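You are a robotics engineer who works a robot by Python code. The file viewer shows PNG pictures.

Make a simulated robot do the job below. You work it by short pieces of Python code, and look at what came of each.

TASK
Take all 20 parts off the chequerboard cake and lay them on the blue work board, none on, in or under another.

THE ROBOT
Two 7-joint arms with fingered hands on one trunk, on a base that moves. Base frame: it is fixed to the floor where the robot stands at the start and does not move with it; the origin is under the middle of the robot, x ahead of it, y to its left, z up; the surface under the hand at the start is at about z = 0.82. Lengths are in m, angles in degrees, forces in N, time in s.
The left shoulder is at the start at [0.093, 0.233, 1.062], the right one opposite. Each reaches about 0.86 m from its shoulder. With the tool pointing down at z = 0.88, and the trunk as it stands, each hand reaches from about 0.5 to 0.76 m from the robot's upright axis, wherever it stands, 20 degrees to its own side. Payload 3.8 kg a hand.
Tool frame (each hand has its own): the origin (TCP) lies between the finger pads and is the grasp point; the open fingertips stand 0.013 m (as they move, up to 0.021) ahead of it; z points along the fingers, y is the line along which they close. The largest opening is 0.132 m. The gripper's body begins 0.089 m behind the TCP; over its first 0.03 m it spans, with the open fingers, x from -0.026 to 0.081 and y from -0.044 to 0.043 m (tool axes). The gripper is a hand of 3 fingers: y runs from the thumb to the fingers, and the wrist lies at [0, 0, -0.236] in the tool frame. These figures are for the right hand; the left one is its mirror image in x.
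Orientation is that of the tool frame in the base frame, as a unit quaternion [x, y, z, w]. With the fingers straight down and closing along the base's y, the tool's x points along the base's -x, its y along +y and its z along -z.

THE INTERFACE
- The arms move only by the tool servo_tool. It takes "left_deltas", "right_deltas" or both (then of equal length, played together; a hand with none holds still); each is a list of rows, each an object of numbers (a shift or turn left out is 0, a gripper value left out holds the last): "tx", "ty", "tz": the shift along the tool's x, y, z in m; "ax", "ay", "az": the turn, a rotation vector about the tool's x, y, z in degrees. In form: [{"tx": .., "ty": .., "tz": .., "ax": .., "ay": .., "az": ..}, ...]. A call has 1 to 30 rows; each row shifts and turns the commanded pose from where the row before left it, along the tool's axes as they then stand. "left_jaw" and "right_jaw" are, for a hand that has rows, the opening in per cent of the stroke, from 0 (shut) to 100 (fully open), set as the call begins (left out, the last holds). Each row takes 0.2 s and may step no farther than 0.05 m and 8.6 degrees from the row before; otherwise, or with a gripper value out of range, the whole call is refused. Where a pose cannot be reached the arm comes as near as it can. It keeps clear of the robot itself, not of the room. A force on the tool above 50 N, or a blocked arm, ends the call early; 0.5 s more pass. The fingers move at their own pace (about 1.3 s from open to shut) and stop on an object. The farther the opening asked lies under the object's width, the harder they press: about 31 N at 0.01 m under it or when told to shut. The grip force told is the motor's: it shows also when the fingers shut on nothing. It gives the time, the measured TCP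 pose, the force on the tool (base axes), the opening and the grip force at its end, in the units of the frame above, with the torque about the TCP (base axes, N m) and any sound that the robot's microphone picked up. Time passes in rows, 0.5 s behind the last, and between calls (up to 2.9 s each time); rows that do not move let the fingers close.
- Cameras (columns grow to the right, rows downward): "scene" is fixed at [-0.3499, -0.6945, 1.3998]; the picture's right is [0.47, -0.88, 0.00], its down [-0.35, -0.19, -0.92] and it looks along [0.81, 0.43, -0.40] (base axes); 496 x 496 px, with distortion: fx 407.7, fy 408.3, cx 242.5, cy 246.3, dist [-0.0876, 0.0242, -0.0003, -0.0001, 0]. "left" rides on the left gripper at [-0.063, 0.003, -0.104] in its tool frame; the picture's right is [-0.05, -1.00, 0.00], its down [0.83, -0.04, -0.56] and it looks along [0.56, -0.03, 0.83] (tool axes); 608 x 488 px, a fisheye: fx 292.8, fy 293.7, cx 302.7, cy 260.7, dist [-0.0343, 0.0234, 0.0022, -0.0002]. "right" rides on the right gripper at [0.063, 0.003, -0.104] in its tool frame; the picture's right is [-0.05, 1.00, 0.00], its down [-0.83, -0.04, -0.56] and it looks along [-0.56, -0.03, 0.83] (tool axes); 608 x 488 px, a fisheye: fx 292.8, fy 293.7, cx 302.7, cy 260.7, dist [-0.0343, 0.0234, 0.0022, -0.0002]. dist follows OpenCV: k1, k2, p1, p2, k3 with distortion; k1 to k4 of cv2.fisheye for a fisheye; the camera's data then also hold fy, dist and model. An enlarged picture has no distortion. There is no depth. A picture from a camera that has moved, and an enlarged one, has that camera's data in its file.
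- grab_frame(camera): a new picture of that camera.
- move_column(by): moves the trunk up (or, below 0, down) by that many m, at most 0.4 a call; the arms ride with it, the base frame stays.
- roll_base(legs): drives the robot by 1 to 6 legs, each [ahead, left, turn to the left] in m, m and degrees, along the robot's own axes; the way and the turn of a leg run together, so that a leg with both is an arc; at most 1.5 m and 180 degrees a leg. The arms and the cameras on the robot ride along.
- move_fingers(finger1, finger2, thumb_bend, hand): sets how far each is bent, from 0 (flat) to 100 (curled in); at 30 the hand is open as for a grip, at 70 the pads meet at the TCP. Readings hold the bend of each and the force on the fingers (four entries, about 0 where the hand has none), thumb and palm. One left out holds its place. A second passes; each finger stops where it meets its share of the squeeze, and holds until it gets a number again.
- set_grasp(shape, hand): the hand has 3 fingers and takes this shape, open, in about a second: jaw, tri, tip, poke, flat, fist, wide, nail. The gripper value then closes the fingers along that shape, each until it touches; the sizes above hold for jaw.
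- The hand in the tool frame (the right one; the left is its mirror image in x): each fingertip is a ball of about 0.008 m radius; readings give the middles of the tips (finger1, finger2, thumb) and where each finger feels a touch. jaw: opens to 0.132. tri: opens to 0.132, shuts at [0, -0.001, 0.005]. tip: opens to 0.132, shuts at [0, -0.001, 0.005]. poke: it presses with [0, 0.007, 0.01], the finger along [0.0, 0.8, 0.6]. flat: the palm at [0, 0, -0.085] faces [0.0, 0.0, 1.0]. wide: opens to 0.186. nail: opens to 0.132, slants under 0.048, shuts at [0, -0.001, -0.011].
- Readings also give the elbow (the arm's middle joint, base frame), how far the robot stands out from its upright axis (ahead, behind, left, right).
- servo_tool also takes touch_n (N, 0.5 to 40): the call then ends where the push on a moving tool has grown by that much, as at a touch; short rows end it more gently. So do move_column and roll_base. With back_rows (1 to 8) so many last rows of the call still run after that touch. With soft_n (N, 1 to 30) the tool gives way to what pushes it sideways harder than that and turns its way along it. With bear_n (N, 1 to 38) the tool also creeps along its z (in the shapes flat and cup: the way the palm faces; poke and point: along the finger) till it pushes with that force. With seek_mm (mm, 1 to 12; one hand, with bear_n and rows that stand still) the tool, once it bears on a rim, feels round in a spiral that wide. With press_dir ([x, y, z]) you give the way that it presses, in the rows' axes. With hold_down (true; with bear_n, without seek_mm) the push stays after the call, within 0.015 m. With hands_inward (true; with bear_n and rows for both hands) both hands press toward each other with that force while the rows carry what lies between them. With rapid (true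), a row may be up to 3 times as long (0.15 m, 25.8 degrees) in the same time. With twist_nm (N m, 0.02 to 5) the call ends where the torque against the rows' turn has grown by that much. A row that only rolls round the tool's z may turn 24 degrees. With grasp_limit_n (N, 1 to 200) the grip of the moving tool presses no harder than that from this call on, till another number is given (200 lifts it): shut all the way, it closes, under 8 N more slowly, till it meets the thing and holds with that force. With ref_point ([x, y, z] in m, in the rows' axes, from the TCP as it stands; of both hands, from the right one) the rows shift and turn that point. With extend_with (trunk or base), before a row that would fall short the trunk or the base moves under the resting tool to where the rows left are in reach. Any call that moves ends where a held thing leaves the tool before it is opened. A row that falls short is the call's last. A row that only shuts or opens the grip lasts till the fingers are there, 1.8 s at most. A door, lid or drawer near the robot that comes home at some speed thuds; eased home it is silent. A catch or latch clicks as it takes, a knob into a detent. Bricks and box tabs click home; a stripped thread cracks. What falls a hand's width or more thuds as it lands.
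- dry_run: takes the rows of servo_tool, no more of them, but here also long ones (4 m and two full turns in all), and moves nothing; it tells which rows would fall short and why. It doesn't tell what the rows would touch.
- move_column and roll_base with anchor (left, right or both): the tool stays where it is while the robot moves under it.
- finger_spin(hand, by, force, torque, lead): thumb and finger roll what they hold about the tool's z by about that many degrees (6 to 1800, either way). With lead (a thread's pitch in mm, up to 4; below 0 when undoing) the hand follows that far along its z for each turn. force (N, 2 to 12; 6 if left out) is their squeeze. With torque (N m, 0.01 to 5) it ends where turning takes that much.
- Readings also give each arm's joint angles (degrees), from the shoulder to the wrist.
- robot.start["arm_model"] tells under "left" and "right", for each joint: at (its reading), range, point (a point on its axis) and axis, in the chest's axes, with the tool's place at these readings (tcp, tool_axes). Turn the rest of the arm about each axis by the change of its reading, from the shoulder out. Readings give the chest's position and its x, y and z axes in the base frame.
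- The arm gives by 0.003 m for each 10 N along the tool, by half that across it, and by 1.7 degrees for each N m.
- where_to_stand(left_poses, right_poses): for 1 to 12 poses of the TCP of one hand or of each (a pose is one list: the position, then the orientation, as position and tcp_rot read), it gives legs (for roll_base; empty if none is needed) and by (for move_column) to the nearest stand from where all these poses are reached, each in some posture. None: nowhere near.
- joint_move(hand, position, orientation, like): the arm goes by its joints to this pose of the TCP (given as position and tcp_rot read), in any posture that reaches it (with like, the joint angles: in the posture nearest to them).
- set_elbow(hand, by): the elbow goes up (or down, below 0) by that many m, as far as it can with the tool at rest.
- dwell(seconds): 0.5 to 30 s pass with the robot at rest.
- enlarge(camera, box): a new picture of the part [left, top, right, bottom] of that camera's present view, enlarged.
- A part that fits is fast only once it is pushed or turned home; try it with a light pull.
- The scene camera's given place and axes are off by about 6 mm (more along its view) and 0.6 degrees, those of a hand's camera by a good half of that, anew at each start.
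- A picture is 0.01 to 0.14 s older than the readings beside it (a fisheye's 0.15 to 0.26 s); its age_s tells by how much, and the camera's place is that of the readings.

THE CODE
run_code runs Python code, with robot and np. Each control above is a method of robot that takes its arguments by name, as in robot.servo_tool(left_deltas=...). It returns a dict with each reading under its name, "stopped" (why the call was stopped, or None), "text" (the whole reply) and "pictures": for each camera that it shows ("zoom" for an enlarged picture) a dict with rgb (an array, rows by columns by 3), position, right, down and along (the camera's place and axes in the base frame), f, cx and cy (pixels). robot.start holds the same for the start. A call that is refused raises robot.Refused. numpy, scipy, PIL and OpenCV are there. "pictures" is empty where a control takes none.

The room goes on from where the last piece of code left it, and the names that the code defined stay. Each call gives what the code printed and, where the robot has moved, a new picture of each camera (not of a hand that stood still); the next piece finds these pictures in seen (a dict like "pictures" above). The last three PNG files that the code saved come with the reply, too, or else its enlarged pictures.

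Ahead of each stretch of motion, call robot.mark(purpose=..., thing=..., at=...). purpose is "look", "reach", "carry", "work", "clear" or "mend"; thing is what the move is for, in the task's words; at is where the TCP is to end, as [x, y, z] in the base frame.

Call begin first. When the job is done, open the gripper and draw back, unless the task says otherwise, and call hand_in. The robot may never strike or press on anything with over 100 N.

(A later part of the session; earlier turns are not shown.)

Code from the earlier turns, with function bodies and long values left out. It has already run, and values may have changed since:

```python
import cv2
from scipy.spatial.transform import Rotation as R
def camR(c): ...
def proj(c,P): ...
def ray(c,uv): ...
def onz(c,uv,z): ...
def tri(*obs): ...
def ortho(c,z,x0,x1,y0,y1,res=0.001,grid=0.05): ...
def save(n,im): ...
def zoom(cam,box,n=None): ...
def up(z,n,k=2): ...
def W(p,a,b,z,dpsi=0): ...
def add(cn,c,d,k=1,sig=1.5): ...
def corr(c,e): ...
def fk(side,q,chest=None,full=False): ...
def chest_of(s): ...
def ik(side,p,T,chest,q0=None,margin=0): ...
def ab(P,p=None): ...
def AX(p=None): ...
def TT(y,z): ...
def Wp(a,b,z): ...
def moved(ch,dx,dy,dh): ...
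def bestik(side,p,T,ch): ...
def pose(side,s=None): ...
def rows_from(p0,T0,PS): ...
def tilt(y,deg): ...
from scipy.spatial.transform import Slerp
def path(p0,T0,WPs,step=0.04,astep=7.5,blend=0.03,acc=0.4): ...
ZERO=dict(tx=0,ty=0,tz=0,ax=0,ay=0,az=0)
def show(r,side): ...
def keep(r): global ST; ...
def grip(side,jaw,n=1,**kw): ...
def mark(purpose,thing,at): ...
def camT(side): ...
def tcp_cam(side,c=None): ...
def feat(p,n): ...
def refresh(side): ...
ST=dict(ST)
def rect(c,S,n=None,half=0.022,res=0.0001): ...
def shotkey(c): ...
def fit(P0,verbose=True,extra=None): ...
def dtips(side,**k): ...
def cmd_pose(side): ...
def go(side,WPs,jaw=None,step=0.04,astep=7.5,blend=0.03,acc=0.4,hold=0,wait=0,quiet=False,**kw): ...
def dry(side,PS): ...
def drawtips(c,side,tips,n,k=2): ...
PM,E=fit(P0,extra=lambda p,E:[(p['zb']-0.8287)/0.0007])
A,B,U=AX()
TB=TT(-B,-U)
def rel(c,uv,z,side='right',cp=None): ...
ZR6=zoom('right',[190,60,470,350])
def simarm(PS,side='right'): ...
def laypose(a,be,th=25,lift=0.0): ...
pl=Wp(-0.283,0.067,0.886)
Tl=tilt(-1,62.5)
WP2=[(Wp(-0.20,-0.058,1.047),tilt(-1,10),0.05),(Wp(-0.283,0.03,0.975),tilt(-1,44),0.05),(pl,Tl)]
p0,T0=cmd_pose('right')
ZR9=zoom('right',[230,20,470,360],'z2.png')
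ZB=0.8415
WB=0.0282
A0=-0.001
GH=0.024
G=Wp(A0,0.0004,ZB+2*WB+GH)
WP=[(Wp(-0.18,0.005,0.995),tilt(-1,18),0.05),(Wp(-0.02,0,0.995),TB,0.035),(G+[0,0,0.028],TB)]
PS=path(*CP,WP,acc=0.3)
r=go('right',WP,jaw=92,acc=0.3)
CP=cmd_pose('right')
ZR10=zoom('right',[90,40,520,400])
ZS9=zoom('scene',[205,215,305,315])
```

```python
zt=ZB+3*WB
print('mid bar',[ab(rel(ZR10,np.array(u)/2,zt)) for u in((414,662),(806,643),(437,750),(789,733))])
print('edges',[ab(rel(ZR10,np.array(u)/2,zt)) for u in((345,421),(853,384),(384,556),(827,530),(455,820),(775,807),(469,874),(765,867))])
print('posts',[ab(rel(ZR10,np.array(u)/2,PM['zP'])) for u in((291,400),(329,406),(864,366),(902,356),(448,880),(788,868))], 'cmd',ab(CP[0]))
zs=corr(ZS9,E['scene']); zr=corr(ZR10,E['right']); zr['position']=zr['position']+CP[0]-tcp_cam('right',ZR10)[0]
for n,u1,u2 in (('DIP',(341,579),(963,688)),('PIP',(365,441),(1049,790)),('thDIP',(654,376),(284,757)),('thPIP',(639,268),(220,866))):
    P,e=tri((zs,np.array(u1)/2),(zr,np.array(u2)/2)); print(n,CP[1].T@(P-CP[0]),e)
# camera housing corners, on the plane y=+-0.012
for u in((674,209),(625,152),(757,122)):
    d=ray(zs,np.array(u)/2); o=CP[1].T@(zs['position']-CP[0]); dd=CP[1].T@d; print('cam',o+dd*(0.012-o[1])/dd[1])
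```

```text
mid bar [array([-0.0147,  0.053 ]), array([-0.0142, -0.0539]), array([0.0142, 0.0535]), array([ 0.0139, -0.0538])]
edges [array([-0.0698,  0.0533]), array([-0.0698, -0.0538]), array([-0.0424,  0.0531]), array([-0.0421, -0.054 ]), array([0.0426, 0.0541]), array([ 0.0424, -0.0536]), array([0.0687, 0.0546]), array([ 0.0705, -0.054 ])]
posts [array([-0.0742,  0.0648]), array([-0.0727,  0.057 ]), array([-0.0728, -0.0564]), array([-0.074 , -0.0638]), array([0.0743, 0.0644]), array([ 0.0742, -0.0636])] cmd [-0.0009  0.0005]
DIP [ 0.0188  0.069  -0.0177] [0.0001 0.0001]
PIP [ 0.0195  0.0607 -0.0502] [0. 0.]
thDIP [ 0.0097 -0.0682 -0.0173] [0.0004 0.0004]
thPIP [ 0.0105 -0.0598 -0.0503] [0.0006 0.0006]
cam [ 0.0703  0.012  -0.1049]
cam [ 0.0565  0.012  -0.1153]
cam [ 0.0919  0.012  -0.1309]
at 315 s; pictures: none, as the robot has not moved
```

```python
def intool(c,uv,zt):
    cc=corr(c,E['right']); p,T=tcp_cam('right',c); o=T.T@(cc['position']-p); d=T.T@ray(cc,uv); return o+d*(zt-o[2])/d[2]
print('tab in tool',[intool(ZR6,np.array(u)/2,-0.0031) for u in((484,737),(498,996))])
ZBOARD=0.829
def TL(lean=0,yaw=0):
    # lean>0: the top of the hand leans to the left (+a); yaw: turn about the vertical
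    t=np.radians(lean); T=TT(-B,-(np.cos(t)*U+np.sin(t)*A)); return R.from_euler('z',yaw,degrees=True).as_matrix()@T
def abz(P): P=np.atleast_2d(P); d=P-[PM['cx'],PM['cy'],0]; return np.c_[d@A,d@B,P[:,2]]
def hand_pts(g):
    h=g/2+0.008; k=(0.1213-g)/2; S=[]
    for x,s in((0.0117,1),(-0.0117,1),(0,-1)):
        J=[np.array([x,s*h,0.0047]),np.array([x,s*(0.069-0.7*k),-0.0175]),np.array([x,s*(0.0605-0.2*k),-0.050]),np.array([x,s*0.033,-0.088])]
        for i,rad in enumerate((0.008,0.0082,0.0095)):
            for t in np.linspace(0,1,7): S.append(np.r_[J[i]*(1-t)+J[i+1]*t,rad])
    for y in np.linspace(-0.022,0.022,5):
        for z in(-0.112,-0.14): S.append([0,y,z,0.026])
    S+=[[0.074,0,-0.118,0.02],[0.045,0,-0.125,0.012],[-0.03,0,-0.14,0.02]]
    return np.array(S)
FIX={'base':(-0.114,0.114,-0.0741,0.0741,0.82,ZB),'board':(-1,1,-0.12,1,0.7,ZBOARD),'model':(0.215,0.41,0.05,0.19,0.82,0.935),'rack':(0.205,0.33,-0.1,0.03,0.82,0.86),
 'lid':(-0.357,-0.128,-0.097,0.014,0.82,0.8335),'knob':(-0.255,-0.231,-0.053,-0.029,0.82,0.86),'slides':(-0.362,-0.197,0.05,0.275,0.82,0.8325)}
for s in(1,-1):
    lo=lambda x,y:(min(s*x,s*y),max(s*x,s*y))
    FIX['wall%d'%s]=lo(0.0725,0.076)+(-0.0565,0.0565,0.82,0.9235); FIX['stud%d'%s]=lo(0.095,0.103)+(-0.004,0.004,0.82,0.948)
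    FIX['postF%d'%s]=lo(0.074,0.0835)+(0.055,0.0647,0.82,0.9235); FIX['postN%d'%s]=lo(0.074,0.0835)+(-0.0647,-0.055,0.82,0.9235)
def barbox(a,b,z,rot=False):
    ha,hb=(0.0535,0.014) if rot else (0.014,0.0535); return (a-ha,a+ha,b-hb,b+hb,z,z+0.028)
def clear(S,boxes):
    best=(9,None)
    for n,bx in boxes.items():
        bx=np.array(bx); d=np.maximum(np.maximum(bx[0::2]-S[:,:3],S[:,:3]-bx[1::2]),0); m=(np.linalg.norm(d,axis=1)-S[:,3]).min()
        if m<best[0]: best=(m,n)
    return best
def densify(p0,T0,PS,k=4):
    out=[]
    for p,T in PS:
        sl=Slerp([0,1],R.from_matrix([T0,T]))
        for t in np.arange(1,k+1)/k: out.append((p0*(1-t)+p*t,sl(t).as_matrix()))
        p0,T0=p,T
    return out
def lagged(p0,T0,PS):
    D=densify(p0,T0,PS+[PS[-1]]*3); out=[]; p=p0.copy()
    for q,T in D: p=p+(q-p)*0.25; out.append((p.copy(),T))
    return out
BARP=np.array([[a,b,z] for a in(-0.014,0,0.014) for b in np.linspace(-0.0535,0.0535,19) for z in(0,0.014,0.028)])
def pathclear(p0,T0,PS,g,boxes,held=None):
    H=hand_pts(g); mh=(9,None); mb=(9,None)
    for p,T in lagged(p0,T0,PS):
        c=clear(np.c_[abz(p+H[:,:3]@T.T),H[:,3]],boxes); mh=min(mh,c,key=lambda x:x[0])
        if held is not None and np.linalg.norm((p-p0)[:2])>0.002 and np.linalg.norm((p-PS[-1][0])[:2])>0.002:
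            c=clear(np.c_[abz(p+held@T.T),np.zeros(len(held))],boxes); mb=min(mb,c,key=lambda x:x[0])
    return 'hand %.4f %s'%mh+('' if held is None else ' bar %.4f %s'%mb)
FR=[(0.152-0.04*i,0.225,0) for i in range(9)]
Q={'Q3':(0.115,0.143,-90),'Q4':(-0.03,0.143,-90),'Q1':(0.115,0.104,-90),'Q2':(-0.03,0.104,-90)}
JOBS=[(2,0,FR[1]),(2,1,FR[0]),(2,-1,FR[4]),(2,2,FR[2]),(2,-2,FR[3]),
      (1,0,FR[5]),(1,-1,FR[6]),(1,1,Q['Q3']),(1,2,FR[7]),(1,-2,FR[8]),
      (0,0,Q['Q4']),(0,1,Q['Q1']),(0,-1,Q['Q2']),(0,2,(-0.137,0.083,0)),(0,-2,(-0.175,0.083,0))]
APOS={(l,c):-0.0003+c*0.0282 for l in range(3) for c in range(-2,3)}
def jobgeo(j):
    l,c,(sa,sb,yaw)=JOBS[j]; edge=abs(c)==2
    lean=-np.sign(c)*(12 if l<2 else 6) if edge else 0; off=-np.sign(c)*0.004 if edge else 0
    zb=ZB+l*WB; T=TL(lean); a=APOS[(l,c)]
    G=Wp(a+off,0.0002,zb+GH-0.0047)-0.0047*T[:,2]
    C=Wp(a,0.0,zb); Rz=R.from_euler('z',yaw,degrees=True).as_matrix()
    P=Wp(sa,sb,ZBOARD)+Rz@(G-C); held=((C+BARP@np.array([A,B,U]))-G)@T
    return dict(G=G,T=T,P=P,TP=Rz@T,held=held,l=l,c=c,edge=edge,yaw=yaw,lean=lean,slot=(sa,sb))
def boxes_at(j):
    bx=dict(FIX)
    for i,(l,c,(sa,sb,yaw)) in enumerate(JOBS):
        if i>j: bx['in%d_%d'%(l,c)]=barbox(APOS[(l,c)],0,ZB+l*WB)
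        elif i<j: bx['out%d'%i]=barbox(sa,sb,ZBOARD,yaw!=0)
    return bx
def carryWP(J):
    G,T,P,TP=J['G'],J['T'],J['P'],J['TP']; ga=ab(G)[0]; pa,pb=ab(P); up=-T[:,2]
    G1=G+up*0.008 if J['edge'] else G
    top=0.972
    if pb>0.2:
        lift=G+up*0.045/up[2]; zc=max(lift[2]+0.004,0.935)
        return [(lift,T,0.018),(Wp(ab(lift)[0],0.15,zc),T,0.03),(P+[0,0,0.055],TP,0.025),(P,TP)]
    lift=G+up*(0.982-G[2])/up[2]
    Tm=Slerp([0,1],R.from_matrix([T,TP]))(0.08).as_matrix()
    Tn=Slerp([0,1],R.from_matrix([T,TP]))(0.97).as_matrix()
    return [(lift,T,0.025),(Wp(pa,pb,0.0)*[1,1,0]+[0,0,0.978],Tn,0.02),(P,TP)]
for j in range(15):
    J=jobgeo(j); bx=boxes_at(j); PS=path(J['G'],J['T'],carryWP(J),step=0.035,acc=0.3)
    bx2={k:v for k,v in bx.items() if not(k.startswith('in%d'%J['l']))}
    print(j,JOBS[j][:2],len(PS),pathclear(J['G'],J['T'],PS,0.107,bx2,J['held']),'|',dry('right',[(Wp(0,0,0.99),TB),(J['G'],J['T'])]+PS)[:150])
```

```text
tab in tool [array([ 0.0182,  0.0007, -0.0031]), array([-0.0221,  0.001 , -0.0031])]
0 (2, 0) 14 hand 0.0116 board bar 0.0170 board | every row is in reach
1 (2, 1) 14 hand 0.0078 out0 bar 0.0081 out0 | every row is in reach
2 (2, -1) 13 hand 0.0116 board bar 0.0208 board | every row is in reach
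3 (2, 2) 13 hand 0.0020 wall1 bar 0.0046 wall1 | every row is in reach
4 (2, -2) 13 hand 0.0015 wall-1 bar 0.0042 wall-1 | every row is in reach
5 (1, 0) 12 hand 0.0083 out2 bar 0.0097 out2 | every row is in reach
6 (1, -1) 13 hand 0.0082 out5 bar 0.0092 out5 | every row is in reach
7 (1, 1) 20 hand 0.0116 board bar 0.0088 stud1 | every row is in reach
8 (1, 2) 15 hand 0.0023 wall1 bar 0.0046 wall1 | every row is in reach
9 (1, -2) 14 hand 0.0017 wall-1 bar 0.0039 wall-1 | every row is in reach
10 (0, 0) 21 hand 0.0088 out4 bar 0.0433 postF-1 | every row is in reach
11 (0, 1) 21 hand 0.0074 out7 bar 0.0081 stud1 | every row is in reach
12 (0, -1) 21 hand 0.0074 out10 bar 0.0242 postF-1 | every row is in reach
13 (0, 2) 15 hand 0.0023 wall1 bar 0.0046 wall1 | every row is in reach
14 (0, -2) 14 hand 0.0018 wall-1 bar 0.0040 wall-1 | every row is in reach
at 315 s; pictures: scene
```

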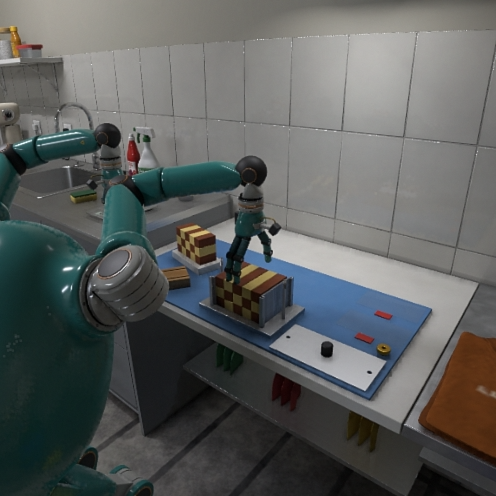

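```python
PM['cx']+=0.001*A[0]; PM['cy']+=0.001*A[1]
APOS={(l,c):c*0.0282 for l in range(3) for c in range(-2,3)}
def carryWP(J,end=0.0):
    G,T,P,TP=J['G'],J['T'],J['P']+[0,0,end],J['TP']; pa,pb=ab(P); up=-T[:,2]
    if pb>0.2:
        lift=G+up*0.062/up[2]; zc=min(max(lift[2]+0.002,0.94),0.975)
        return [(lift,T,0.018),(Wp(ab(lift)[0]*0.85+0.15*pa,0.15,zc),T,0.04),(P+[0,0,0.055],TP,0.025),(P,TP)]
    lift=G+up*(0.99-G[2])/up[2]
    Tn=Slerp([0,1],R.from_matrix([T,TP]))(0.97).as_matrix()
    return [(lift,T,0.022),(Wp(pa,pb,0.985),Tn,0.02),(P,TP)]
def topview(z,n=None,cp=None,half=0.085,res=0.00025,lines=None,c=None):
    c=c or robot.grab_frame(camera='right')['pictures']['right']; cp=cp or cmd_pose('right')
    cc=corr(c,E['right']); p,T=tcp_cam('right',c); cc['position']=cp[0]+cp[1]@(T.T@(cc['position']-p)); Rn=camR(cc)@T@cp[1].T; cc['right'],cc['down'],cc['along']=Rn
    a0,b0=ab(cp[0]); t=np.arange(-half,half,res); Bq,Aq=np.meshgrid(b0-t,a0+t)
    P=Wp(0,0,z)+Aq.ravel()[:,None]*A+Bq.ravel()[:,None]*B; uv=proj(cc,P).astype(np.float32)
    im=cv2.remap(np.ascontiguousarray(c['rgb']),uv[:,0].reshape(Aq.shape),uv[:,1].reshape(Aq.shape),cv2.INTER_CUBIC); raw=im.copy()
    px=lambda a,b:(int(round((b0+half-b)/res)),int(round((a-a0+half)/res)))
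    for bx in lines or []: cv2.rectangle(im,px(bx[0],bx[2]),px(bx[1],bx[3]),(0,255,255),1)
    if n: save(n,im)
    return raw,a0+t,b0-t
def edges(raw,av,bv,brange,guess,win=0.005):
    m=(bv>brange[0])&(bv<brange[1]); pr=raw[:,m].astype(float).mean(1); g=np.linalg.norm(np.gradient(cv2.GaussianBlur(pr,(1,5),0),axis=0),axis=1); out=[]
    for a in guess:
        k=np.where(abs(av-a)<win)[0]; out.append(av[k[np.argmax(g[k])]])
    return np.array(out)
J=jobgeo(0)
r=go('right',[(J['G'],J['T'])],step=0.014)
raw,av,bv=topview(ZB+3*WB,'z1.png',lines=[barbox(APOS[(2,c)],0,0) for c in range(-2,3)])
print(edges(raw,av,bv,(-0.03,0.03),[-0.0423,-0.0141,0.0141,0.0423]))
z=zoom('scene',[205,235,285,315],'z2.png')
```

```text
t 316.4 right abz [ 0.0002 -0.0001] 0.9225 z-axis [ 0.0028 -0.0003 -1.    ] y-axis(a,b) [ 0.0047 -1.    ] F [-0.4, 0.9, -0.3] gap 0.1213 grip 0.1 ff [0.1, 0.0, 0.1, 0.0, 0.0, 0.0] q [142.4, -18.8, 102.4, 118.4, 76.7, 97.2, -59.8]  
    ["right joints allow a turn about the tool's z of: [230.0, -120.0]"]
[-0.0429 -0.0149  0.0159  0.0439]
at 316 s; pictures: scene, right, z1.png, z2.png
```

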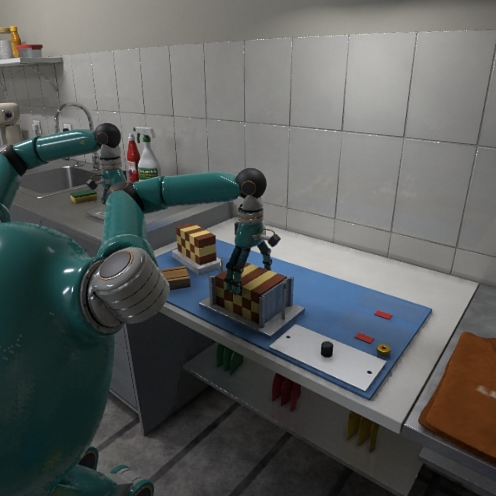

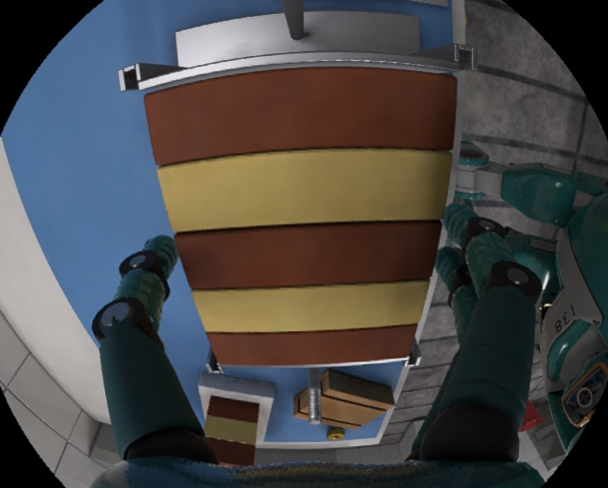

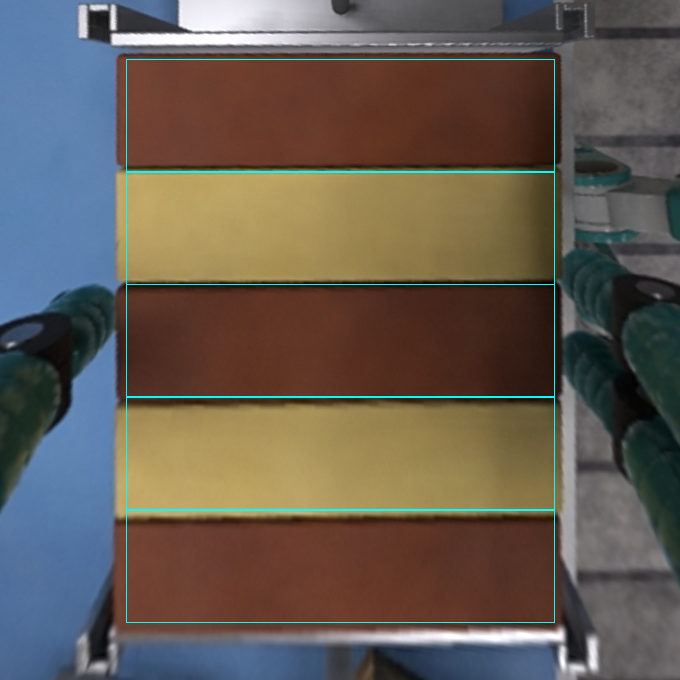

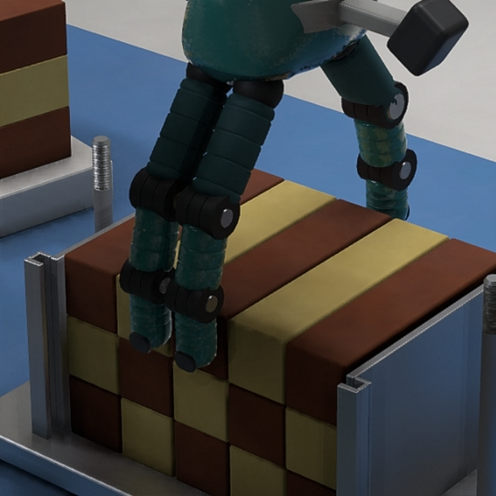

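```python
zz=zoom('right',[120,40,490,400])
raw,av,bv=topview(ZB+3*WB,'z1.png',lines=[barbox(APOS[(2,c)],0,0) for c in range(-2,3)],c=zz)
print(edges(raw,av,bv,(-0.03,0.03),[-0.0423,-0.0141,0.0141,0.0423]))
print(cmd_pose('right'),tcp_cam('right',zz),J['G'])
```

```text
[-0.0429 -0.0149  0.0159  0.0439]
(array([ 0.446 , -0.2778,  0.922 ]), array([[-0.188 , -0.9822,  0.0003],
       [-0.9822,  0.188 ,  0.0005],
       [-0.0005, -0.0002, -1.    ]])) (array([ 0.4434, -0.277 ,  0.9217]), array([[-0.1923, -0.9813, -0.0001],
       [-0.9813,  0.1923, -0.0018],
       [ 0.0018, -0.0002, -1.    ]])) [ 0.4462 -0.2778  0.9219]
at 316 s; pictures: scene, z1.png
```

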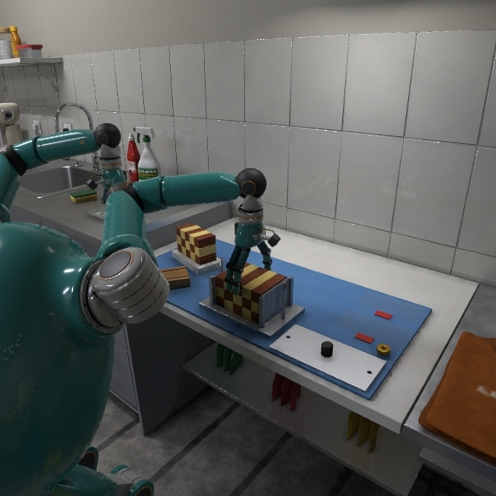

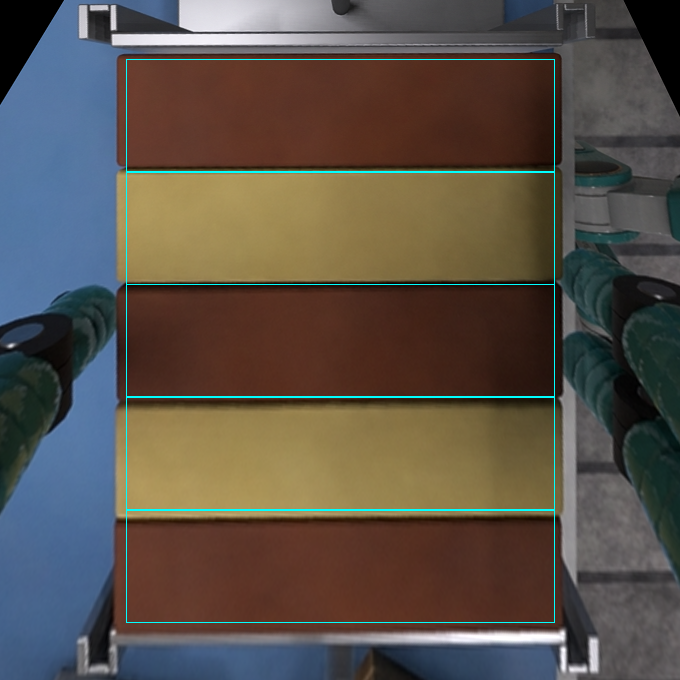

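```python
r=grip('right',0,grasp_limit_n=12)
print(r['right_fingertips'],[ (k,v) for k,v in r.items() if 'touch' in k])
raw,av,bv=topview(ZB+3*WB,'z1.png',lines=[barbox(APOS[(2,c)],0,0) for c in range(-2,3)])
print(edges(raw,av,bv,(-0.03,0.03),[-0.0423,-0.0141,0.0141,0.0423]))
z=zoom('scene',[205,255,265,315],'z2.png')
```

```text
t 317.5 right abz [-0.      0.0003] 0.9217 z-axis [ 0.0028 -0.0003 -1.    ] y-axis(a,b) [ 0.0047 -1.    ] F [0.5, 0.3, -0.1] gap 0.1052 grip 12.2 ff [3.5, 3.9, 0.0, 0.1, 7.7, 0.0] q [142.3, -18.8, 102.5, 118.4, 76.8, 97.1, -59.8]  
    ["right joints allow a turn about the tool's z of: [230.0, -120.0]"]
[[0.0128, 0.06, 0.0047], [-0.0118, 0.0599, 0.0049], [0.0004, -0.0622, 0.0046]] [('right_touch', [[0.012, 0.0544, 0.0053], [-0.0121, 0.0539, 0.0046], [0.0004, -0.0563, 0.0016]])]
[-0.0436 -0.0164  0.0139  0.0411]
at 317 s; pictures: scene, right, z1.png, z2.png
```

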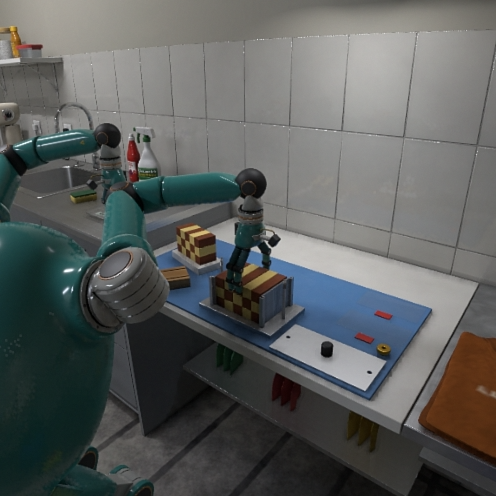

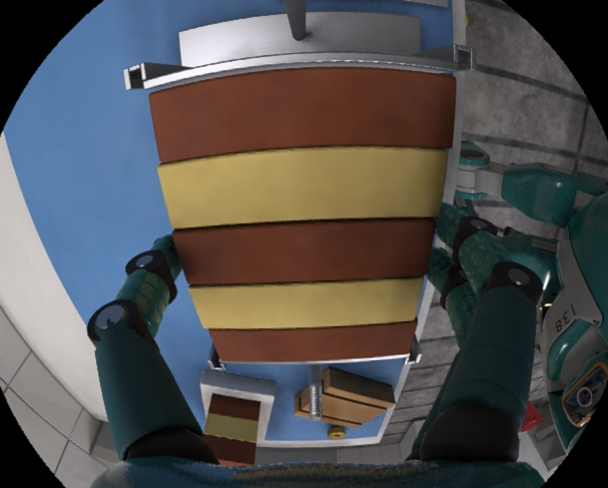

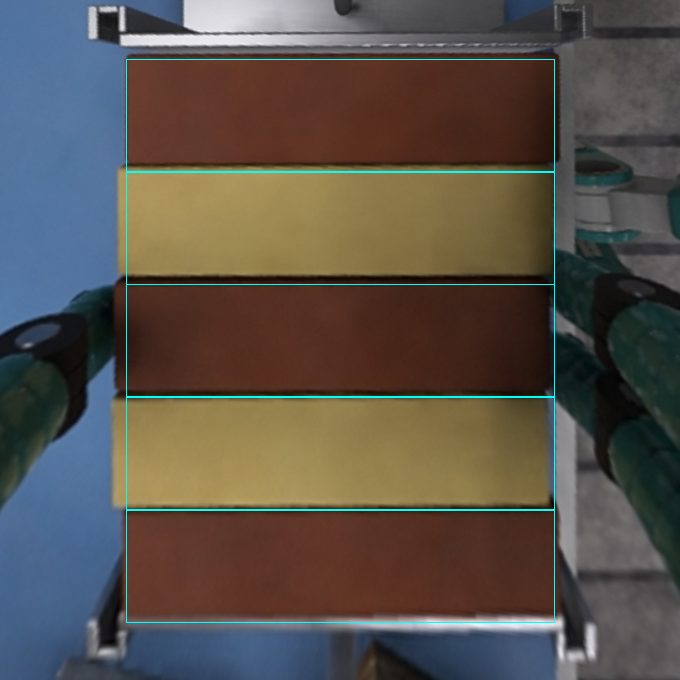

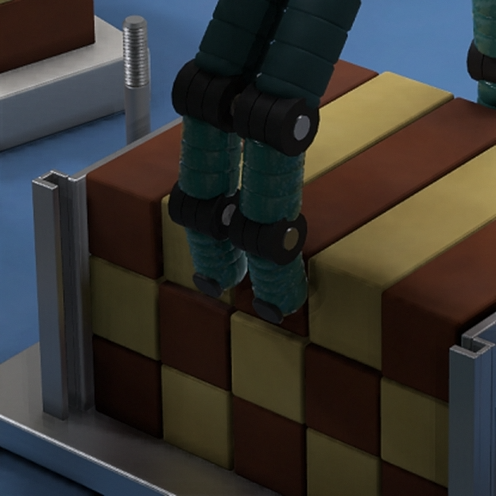

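```python
PM['cx']-=0.001*A[0]; PM['cy']-=0.001*A[1]
J=jobgeo(0); p0,T0=cmd_pose('right'); J['G']=p0
mark('carry','top middle bar of the chequerboard cake',J['P'])
r=go('right',carryWP(J,0.009),step=0.035,acc=0.25)
r=go('right',[(J['P']-[0,0,0.004],J['TP'])],step=0.003,acc=1,touch_n=3)
CP=cmd_pose('right'); print(CP[0],J['P'])
topview(ZBOARD+WB,'z1.png',lines=[barbox(*J['slot'],0)])
z=zoom('scene',[205,220,325,340],'z2.png')
```

```text
t 321.0 right abz [0.1129 0.2268] 0.8619 z-axis [ 0.0028 -0.0003 -1.    ] y-axis(a,b) [ 0.0047 -1.    ] F [0.0, 0.3, -0.7] gap 0.1032 grip 12.1 ff [5.8, 6.3, 0.1, 0.0, 12.2, 0.0] q [127.5, 3.8, 105.6, 44.1, 88.1, 93.0, -9.7]  
    ["right joints allow a turn about the tool's z of: [180.0, -160.0]"]
t 322.6 right abz [0.1135 0.2256] 0.8516 z-axis [ 0.  0. -1.] y-axis(a,b) [ 0.0047 -1.    ] F [-0.5, 0.6, 1.4] gap 0.1026 grip 12.0 ff [6.2, 6.4, 0.0, 0.0, 12.3, 0.0] q [126.8, 3.4, 105.7, 44.5, 88.4, 92.2, -9.8] STOP stopped in row 5 (right hand): the force on the tool changed by as much as was asked; the commanded pose now lies on the row's line, as far along as the tool got
    ["right joints allow a turn about the tool's z of: [180.0, -160.0]", "stopped in row 5 (right hand): the force on the tool changed by as much as was asked; the commanded pose now lies on the row's line, as far along as the tool got"]
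[ 0.688  -0.2112  0.852 ] [ 0.6881 -0.2111  0.853 ]
at 323 s; pictures: scene, right, z1.png, z2.png
```

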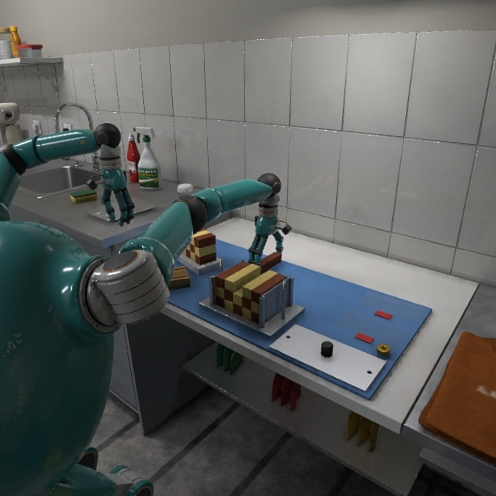

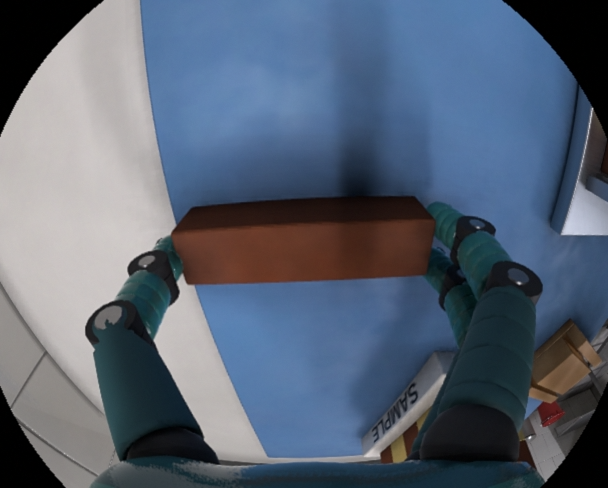

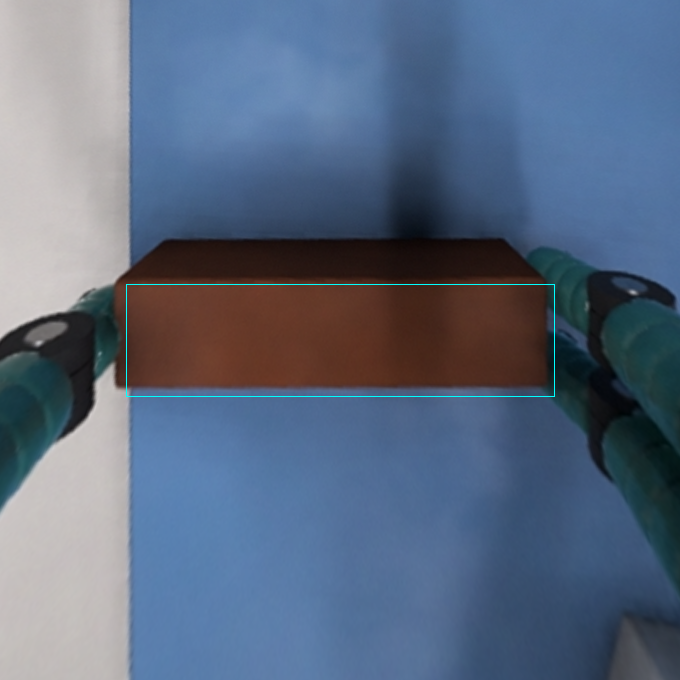

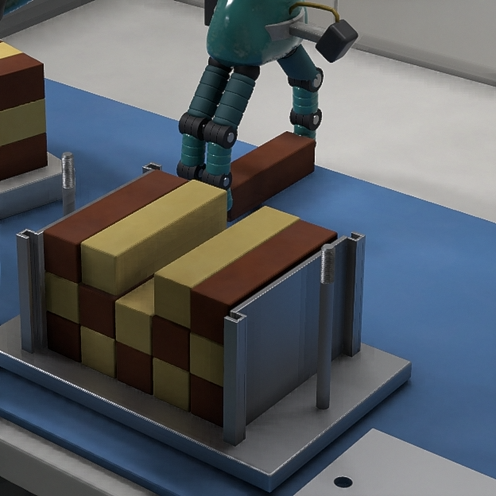

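```python
APOS.update({(2,1):0.0283,(2,-1):-0.0288,(2,2):0.056,(2,-2):-0.0568}); BPOS={(2,1):0.002,(2,-1):0.001}
def jobgeo(j):
    l,c,(sa,sb,yaw)=JOBS[j]; edge=abs(c)==2
    lean=-np.sign(c)*(12 if l<2 else 6) if edge else 0; off=-np.sign(c)*0.0042 if edge else 0
    zb=ZB+l*WB; T=TL(lean); a=APOS[(l,c)]; b=BPOS.get((l,c),0)
    G=Wp(a+off,b-0.001,zb+GH-0.0047)-0.0047*T[:,2]
    C=Wp(a,b,zb); Rz=R.from_euler('z',yaw,degrees=True).as_matrix()
    P=Wp(sa,sb,ZBOARD-0.0005)+Rz@(G-C); held=((C+BARP@np.array([A,B,U]))-G)@T
    name='%s bar %d from the left of the chequerboard cake'%(('bottom','middle','top')[l],3-c)
    return dict(G=G,T=T,P=P,TP=Rz@T,held=held,l=l,c=c,edge=edge,yaw=yaw,lean=lean,slot=(sa,sb),name=name)
def reachPS(p0,T0,J):
    G,T=J['G'],J['T']; up=-T[:,2]; pa,pb=ab(p0); sl=Slerp([0,1],R.from_matrix([T0,T]))
    if pb>0.2:
        H=G+up*0.05/up[2]; zc=max(H[2],0.93); H=G+up*(zc-G[2])/up[2]; ha=ab(H)[0]
        WP=[(p0+[0,0,0.055],T0,0.025),(Wp(0.85*ha+0.15*pa,0.165,zc+0.004),sl(0.8).as_matrix(),0.04),(H,T,0.022),(G+up*0.026,T)]
    else:
        H=G+up*(0.985-G[2])/up[2]
        WP=[(p0*[1,1,0]+[0,0,0.98],sl(0.03).as_matrix(),0.03),(H,T,0.022),(G+up*0.026,T)]
    PS=path(p0,T0,WP,step=0.04,acc=0.33)
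    return PS+[(G+up*h,T) for h in (0.017,0.009,0.003,0)]
def carryPS(p0,T0,J):
    J=dict(J,G=p0); PS=path(p0,T0,carryWP(J,0.009),step=0.035,acc=0.25)
    return PS+[(J['P']+[0,0,h],J['TP']) for h in (0.005,0.002,0.0007,0)]
def play(PS,p0,T0,**kw):
    rows=rows_from(p0,T0,PS); assert len(rows)<=30,len(rows)
    r=keep(robot.servo_tool(right_deltas=rows,**kw)); short(r); assert not r['stopped'],r['stopped']; return r
def short(r):
    p,T=pose('right',r); ex=[l for l in r['text'].split('\n') if not l.startswith(('time','left_','right_','right joints','trunk travel','robot x','stands out','chest '))]
    print('t %.1f'%r['time'],ab(p),p[2],'F',r['right_force'],'gap',r['right_finger_gap'],'ff',r['right_finger forces'],ex or '')
def release(j):
    p0,T0=cmd_pose('right'); mark('clear',jobgeo(j)['name'],p0+[0,0,0.04])
    nxt=j+1<15 and abs(JOBS[j+1][1])==2
    r=keep(robot.servo_tool(right_deltas=[ZERO],right_jaw=95 if nxt else 92)); short(r); return r
def reach(j):
    J=jobgeo(j); p0,T0=cmd_pose('right'); PS=reachPS(p0,T0,J); bx=boxes_at(j); bx['own']=barbox(APOS[(J['l'],J['c'])],BPOS.get((J['l'],J['c']),0),ZB+J['l']*WB)
    d=dry('right',PS); c=pathclear(p0,T0,PS,ST['right_finger_gap'],bx); print('reach',j,len(PS),c,d[:120]); assert d.startswith('every row') and float(c.split()[1])>0.0008
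    mark('reach',J['name'],J['G']); return play(PS,p0,T0)
def close(j):
    r=keep(robot.servo_tool(right_deltas=[ZERO],right_jaw=0,grasp_limit_n=12)); short(r); print('   tips',r['right_fingertips'])
    assert 0.097<r['right_finger_gap']<0.111; return r
def carry(j):
    J=jobgeo(j); p0,T0=cmd_pose('right'); PS=carryPS(p0,T0,J); d=dry('right',PS)
    bx={k:v for k,v in boxes_at(j).items() if not k.startswith('in%d'%J['l'])}
    print('carry',j,len(PS),pathclear(p0,T0,PS,0.107,bx,J['held']),d[:120]); assert d.startswith('every row')
    mark('carry',J['name'],J['P']); r=play(PS,p0,T0); assert r['right_finger_gap']>0.095; return r
def look_in(j,n):
    l=JOBS[j][0]; cs=[c for (ll,c,_) in JOBS[j:] if ll==l]
    return topview(ZB+(l+1)*WB,n,lines=[barbox(APOS[(l,c)],BPOS.get((l,c),0),0) for c in cs],half=0.11,res=0.0003)
for j in range(1,15):
    Jp=jobgeo(j-1); J=jobgeo(j); PS=reachPS(Jp['P'],Jp['TP'],J); bx=boxes_at(j); bx['own']=barbox(APOS[(J['l'],J['c'])],BPOS.get((J['l'],J['c']),0),ZB+J['l']*WB)
    print(j,len(PS),pathclear(Jp['P'],Jp['TP'],PS,0.125 if J['edge'] else 0.1213,bx),len(carryPS(J['G'],J['T'],J)))
release(0); reach(1); look_in(1,'z1.png'); close(1); look_in(1,'z2.png')
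```

```text
1 15 hand 0.0061 in2_2 19
2 17 hand 0.0061 out1 18
3 15 hand 0.0046 postN1 18
4 16 hand 0.0039 postN-1 18
5 14 hand 0.0061 out4 17
6 14 hand 0.0061 out5 18
7 15 hand 0.0061 out6 25
8 23 hand 0.0044 postN1 20
9 15 hand 0.0044 postN-1 19
10 16 hand 0.0061 out9 26
11 23 hand 0.0061 out10 26
12 23 hand 0.0061 out11 26
13 24 hand 0.0044 postN1 20
14 15 hand 0.0044 postN-1 19
t 324.0 [0.1136 0.2257] 0.8513 F [0.3, 0.6, -0.4] gap 0.1201 ff [0.0, 0.0, 0.0, 0.0, 0.1, 0.0] 
reach 1 15 hand 0.0055 in2_2 every row is in reach
t 327.5 [0.0278 0.0016] 0.9224 F [-0.2, 0.0, 0.6] gap 0.1202 ff [0.0, 0.0, 0.0, 0.0, 0.0, 0.0] 
t 328.7 [0.0281 0.0019] 0.9233 F [0.4, -0.4, 1.3] gap 0.1057 ff [5.5, 5.4, 0.0, 0.0, 11.0, 0.0] 
   tips [[0.0117, 0.0591, 0.0062], [-0.0122, 0.0593, 0.006], [0.0001, -0.0628, 0.0053]]
at 329 s; pictures: scene, right, z1.png, z2.png
```

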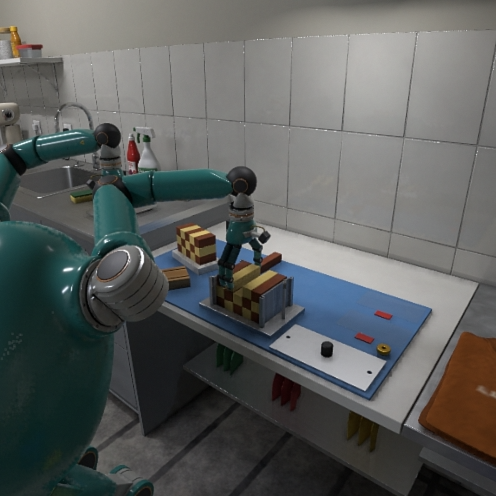

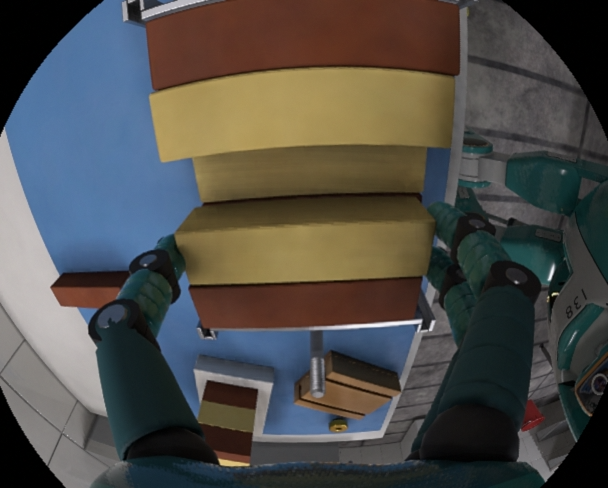

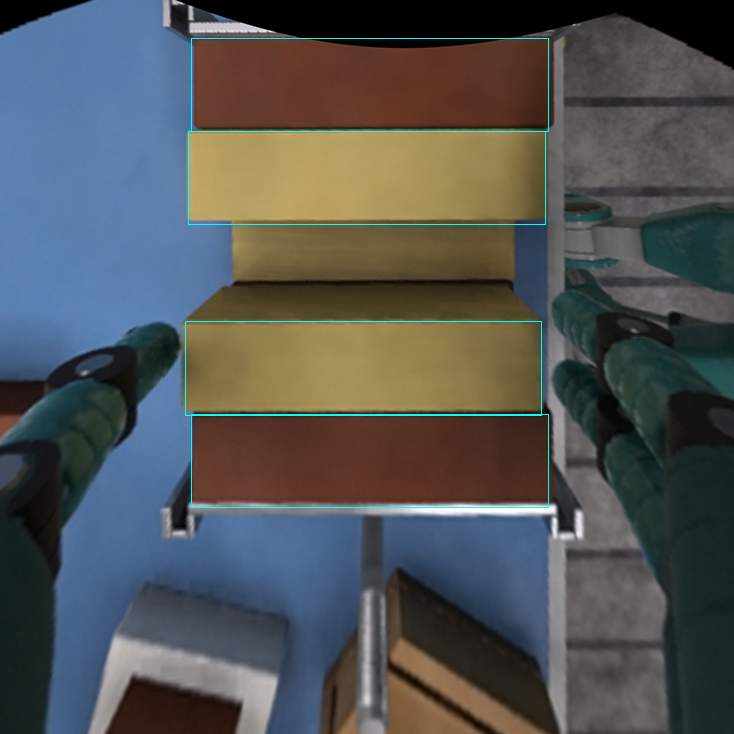

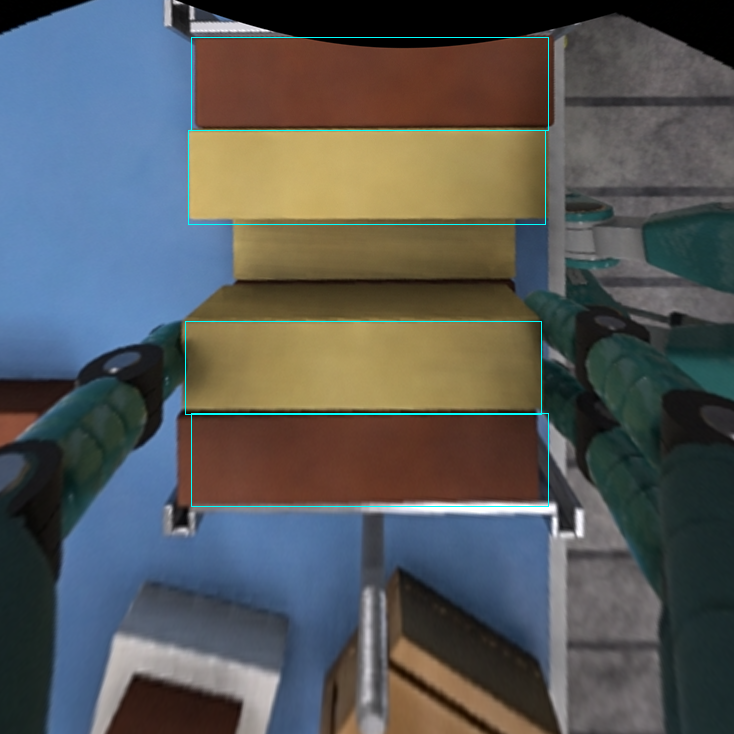

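```python
BPOS[(2,2)]=0.0035
def jobgeo(j):
    l,c,(sa,sb,yaw)=JOBS[j]; edge=abs(c)==2
    lean=-np.sign(c)*(12 if l<2 else 6) if edge else 0; off=-np.sign(c)*(0.0046 if edge else 0.0015)
    zb=ZB+l*WB; T=TL(lean); a=APOS[(l,c)]; b=BPOS.get((l,c),0)
    G=Wp(a+off,b-0.0012,zb+GH-0.0047)-0.0047*T[:,2]
    C=Wp(a,b,zb); Rz=R.from_euler('z',yaw,degrees=True).as_matrix()
    P=Wp(sa,sb,ZBOARD-0.0005)+Rz@(G-C); held=((C+BARP@np.array([A,B,U]))-G)@T
    name='%s bar %d from the left of the chequerboard cake'%(('bottom','middle','top')[l],3-c)
    return dict(G=G,T=T,P=P,TP=Rz@T,held=held,l=l,c=c,edge=edge,yaw=yaw,lean=lean,slot=(sa,sb),name=name)
def look_out(j,n): return topview(ZBOARD+WB,n,lines=[barbox(s[0],s[1],0,s[2]!=0) for _,_,s in JOBS[:j+1]],half=0.11,res=0.0003)
carry(1); release(1); look_out(1,'z1.png')
reach(2); close(2); look_in(2,'z2.png'); carry(2); release(2)
reach(3); look_in(3,'z3.png')
```

```text
carry 1 19 hand 0.0077 out0 bar 0.0101 out0 every row is in reach
t 332.9 [0.1507 0.2245] 0.8528 F [-1.3, 0.4, 0.3] gap 0.1048 ff [5.4, 5.7, 0.0, 0.1, 11.1, 0.1] 
t 334.2 [0.1507 0.2245] 0.8529 F [0.0, 0.8, 0.0] gap 0.121 ff [0.0, 0.1, 0.0, 0.1, 0.1, 0.0] 
reach 2 17 hand 0.0058 own every row is in reach
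t 337.8 [-0.0274 -0.0009] 0.9214 F [0.0, 0.1, 0.3] gap 0.121 ff [0.0, 0.0, 0.0, 0.1, 0.0, 0.1] 
t 339.3 [-0.0275 -0.0008] 0.9217 F [-0.4, 0.1, 0.4] gap 0.1045 ff [5.6, 6.4, 0.0, 0.0, 12.0, 0.0] 
   tips [[0.0118, 0.0589, 0.0053], [-0.0122, 0.059, 0.0058], [0.0003, -0.0634, 0.0036]]
carry 2 18 hand 0.0108 board bar 0.0301 board every row is in reach
t 343.2 [-0.0061  0.2239] 0.8527 F [-0.1, 0.8, -0.6] gap 0.1035 ff [5.6, 6.4, 0.0, 0.0, 11.9, 0.0] 
t 344.6 [-0.0059  0.2239] 0.853 F [-0.8, 0.2, -0.2] gap 0.1245 ff [0.1, 0.1, 0.1, 0.1, 0.0, 0.0] 
reach 3 15 hand 0.0034 postN1 every row is in reach
t 348.1 [0.0505 0.003 ] 0.9228 F [-0.2, -0.4, -0.2] gap 0.1245 ff [0.0, 0.0, 0.0, 0.0, 0.0, 0.0]
at 348 s; pictures: scene, right, z1.png, z2.png, z3.png
```

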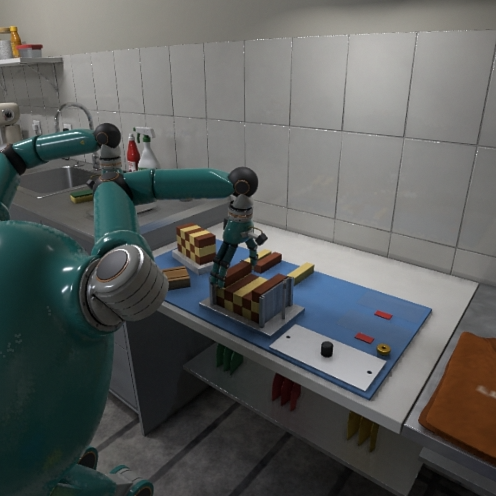

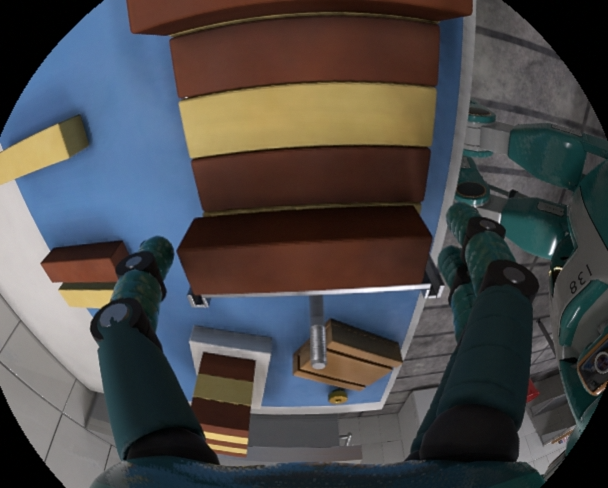

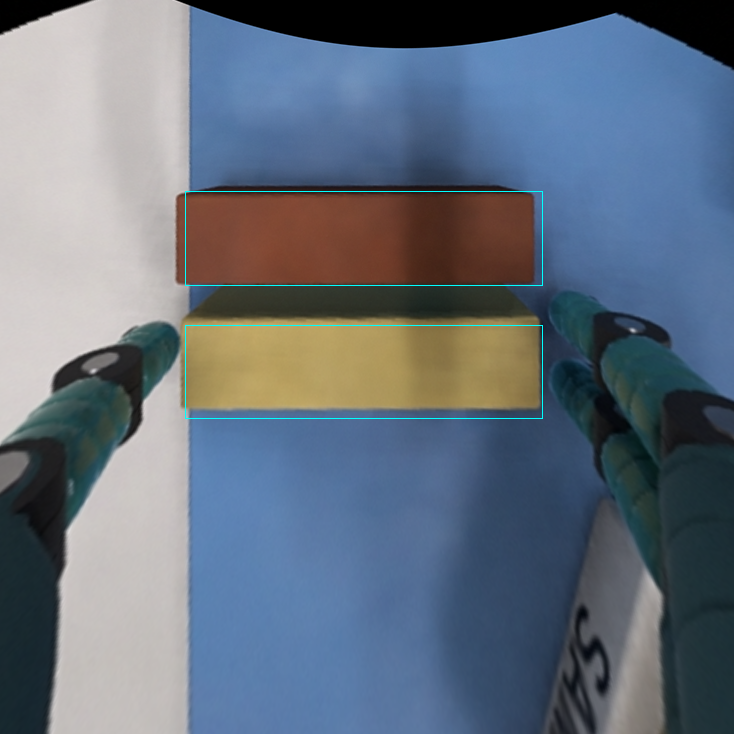

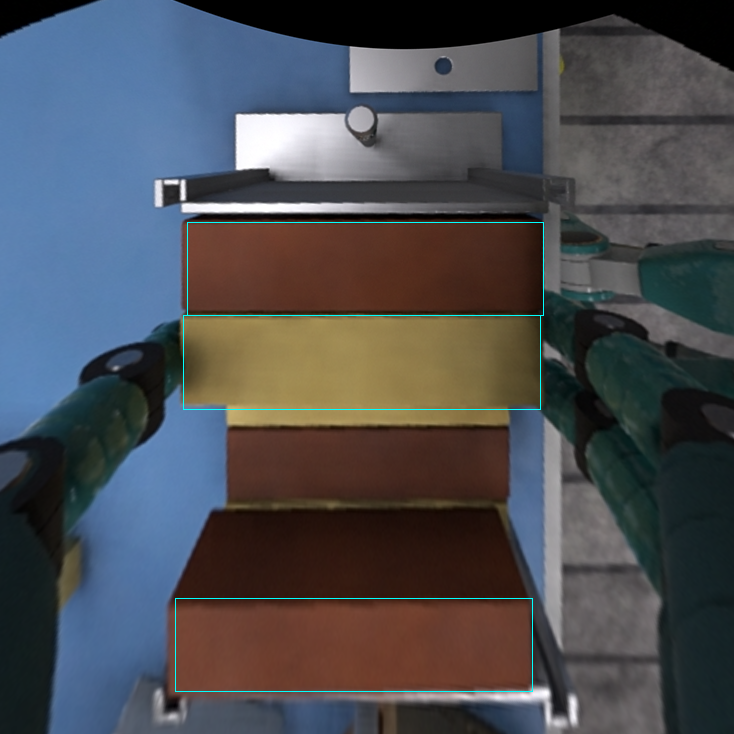

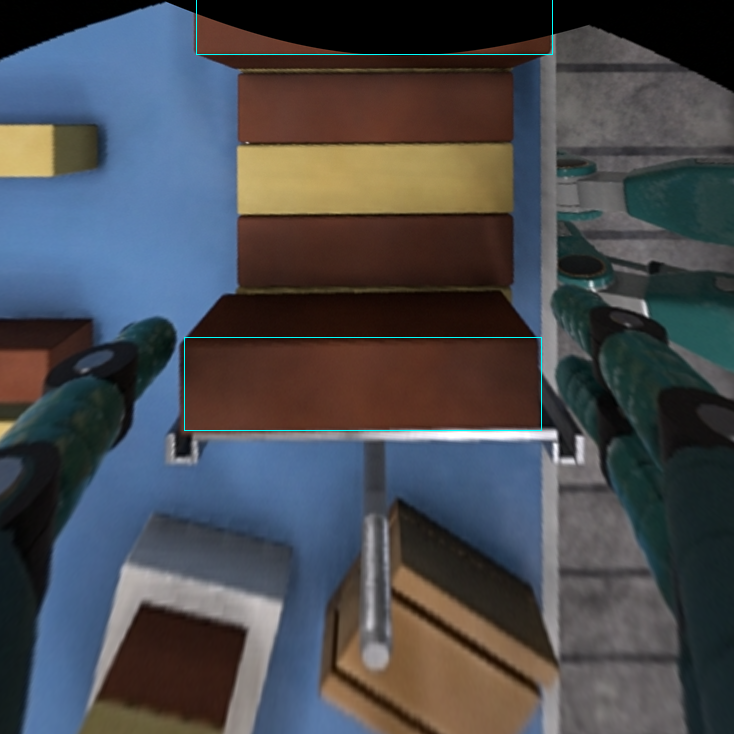

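```python
r=close(3); print(r['right_touch']); look_in(3,'z1.png'); z=zoom('scene',[195,245,265,315],'z2.png')
```

```text
t 349.4 [0.0504 0.0031] 0.9229 F [0.0, 0.6, 0.3] gap 0.1055 ff [1.7, 2.6, 0.0, 0.0, 4.7, 0.0] 
   tips [[0.0128, 0.0592, 0.0054], [-0.0123, 0.0604, 0.0054], [0.0008, -0.0637, 0.004]]
[[0.0078, 0.0541, 0.0057], [-0.0126, 0.0532, 0.0052], [0.0002, -0.0558, 0.0017]]
at 349 s; pictures: scene, right, z1.png, z2.png
```

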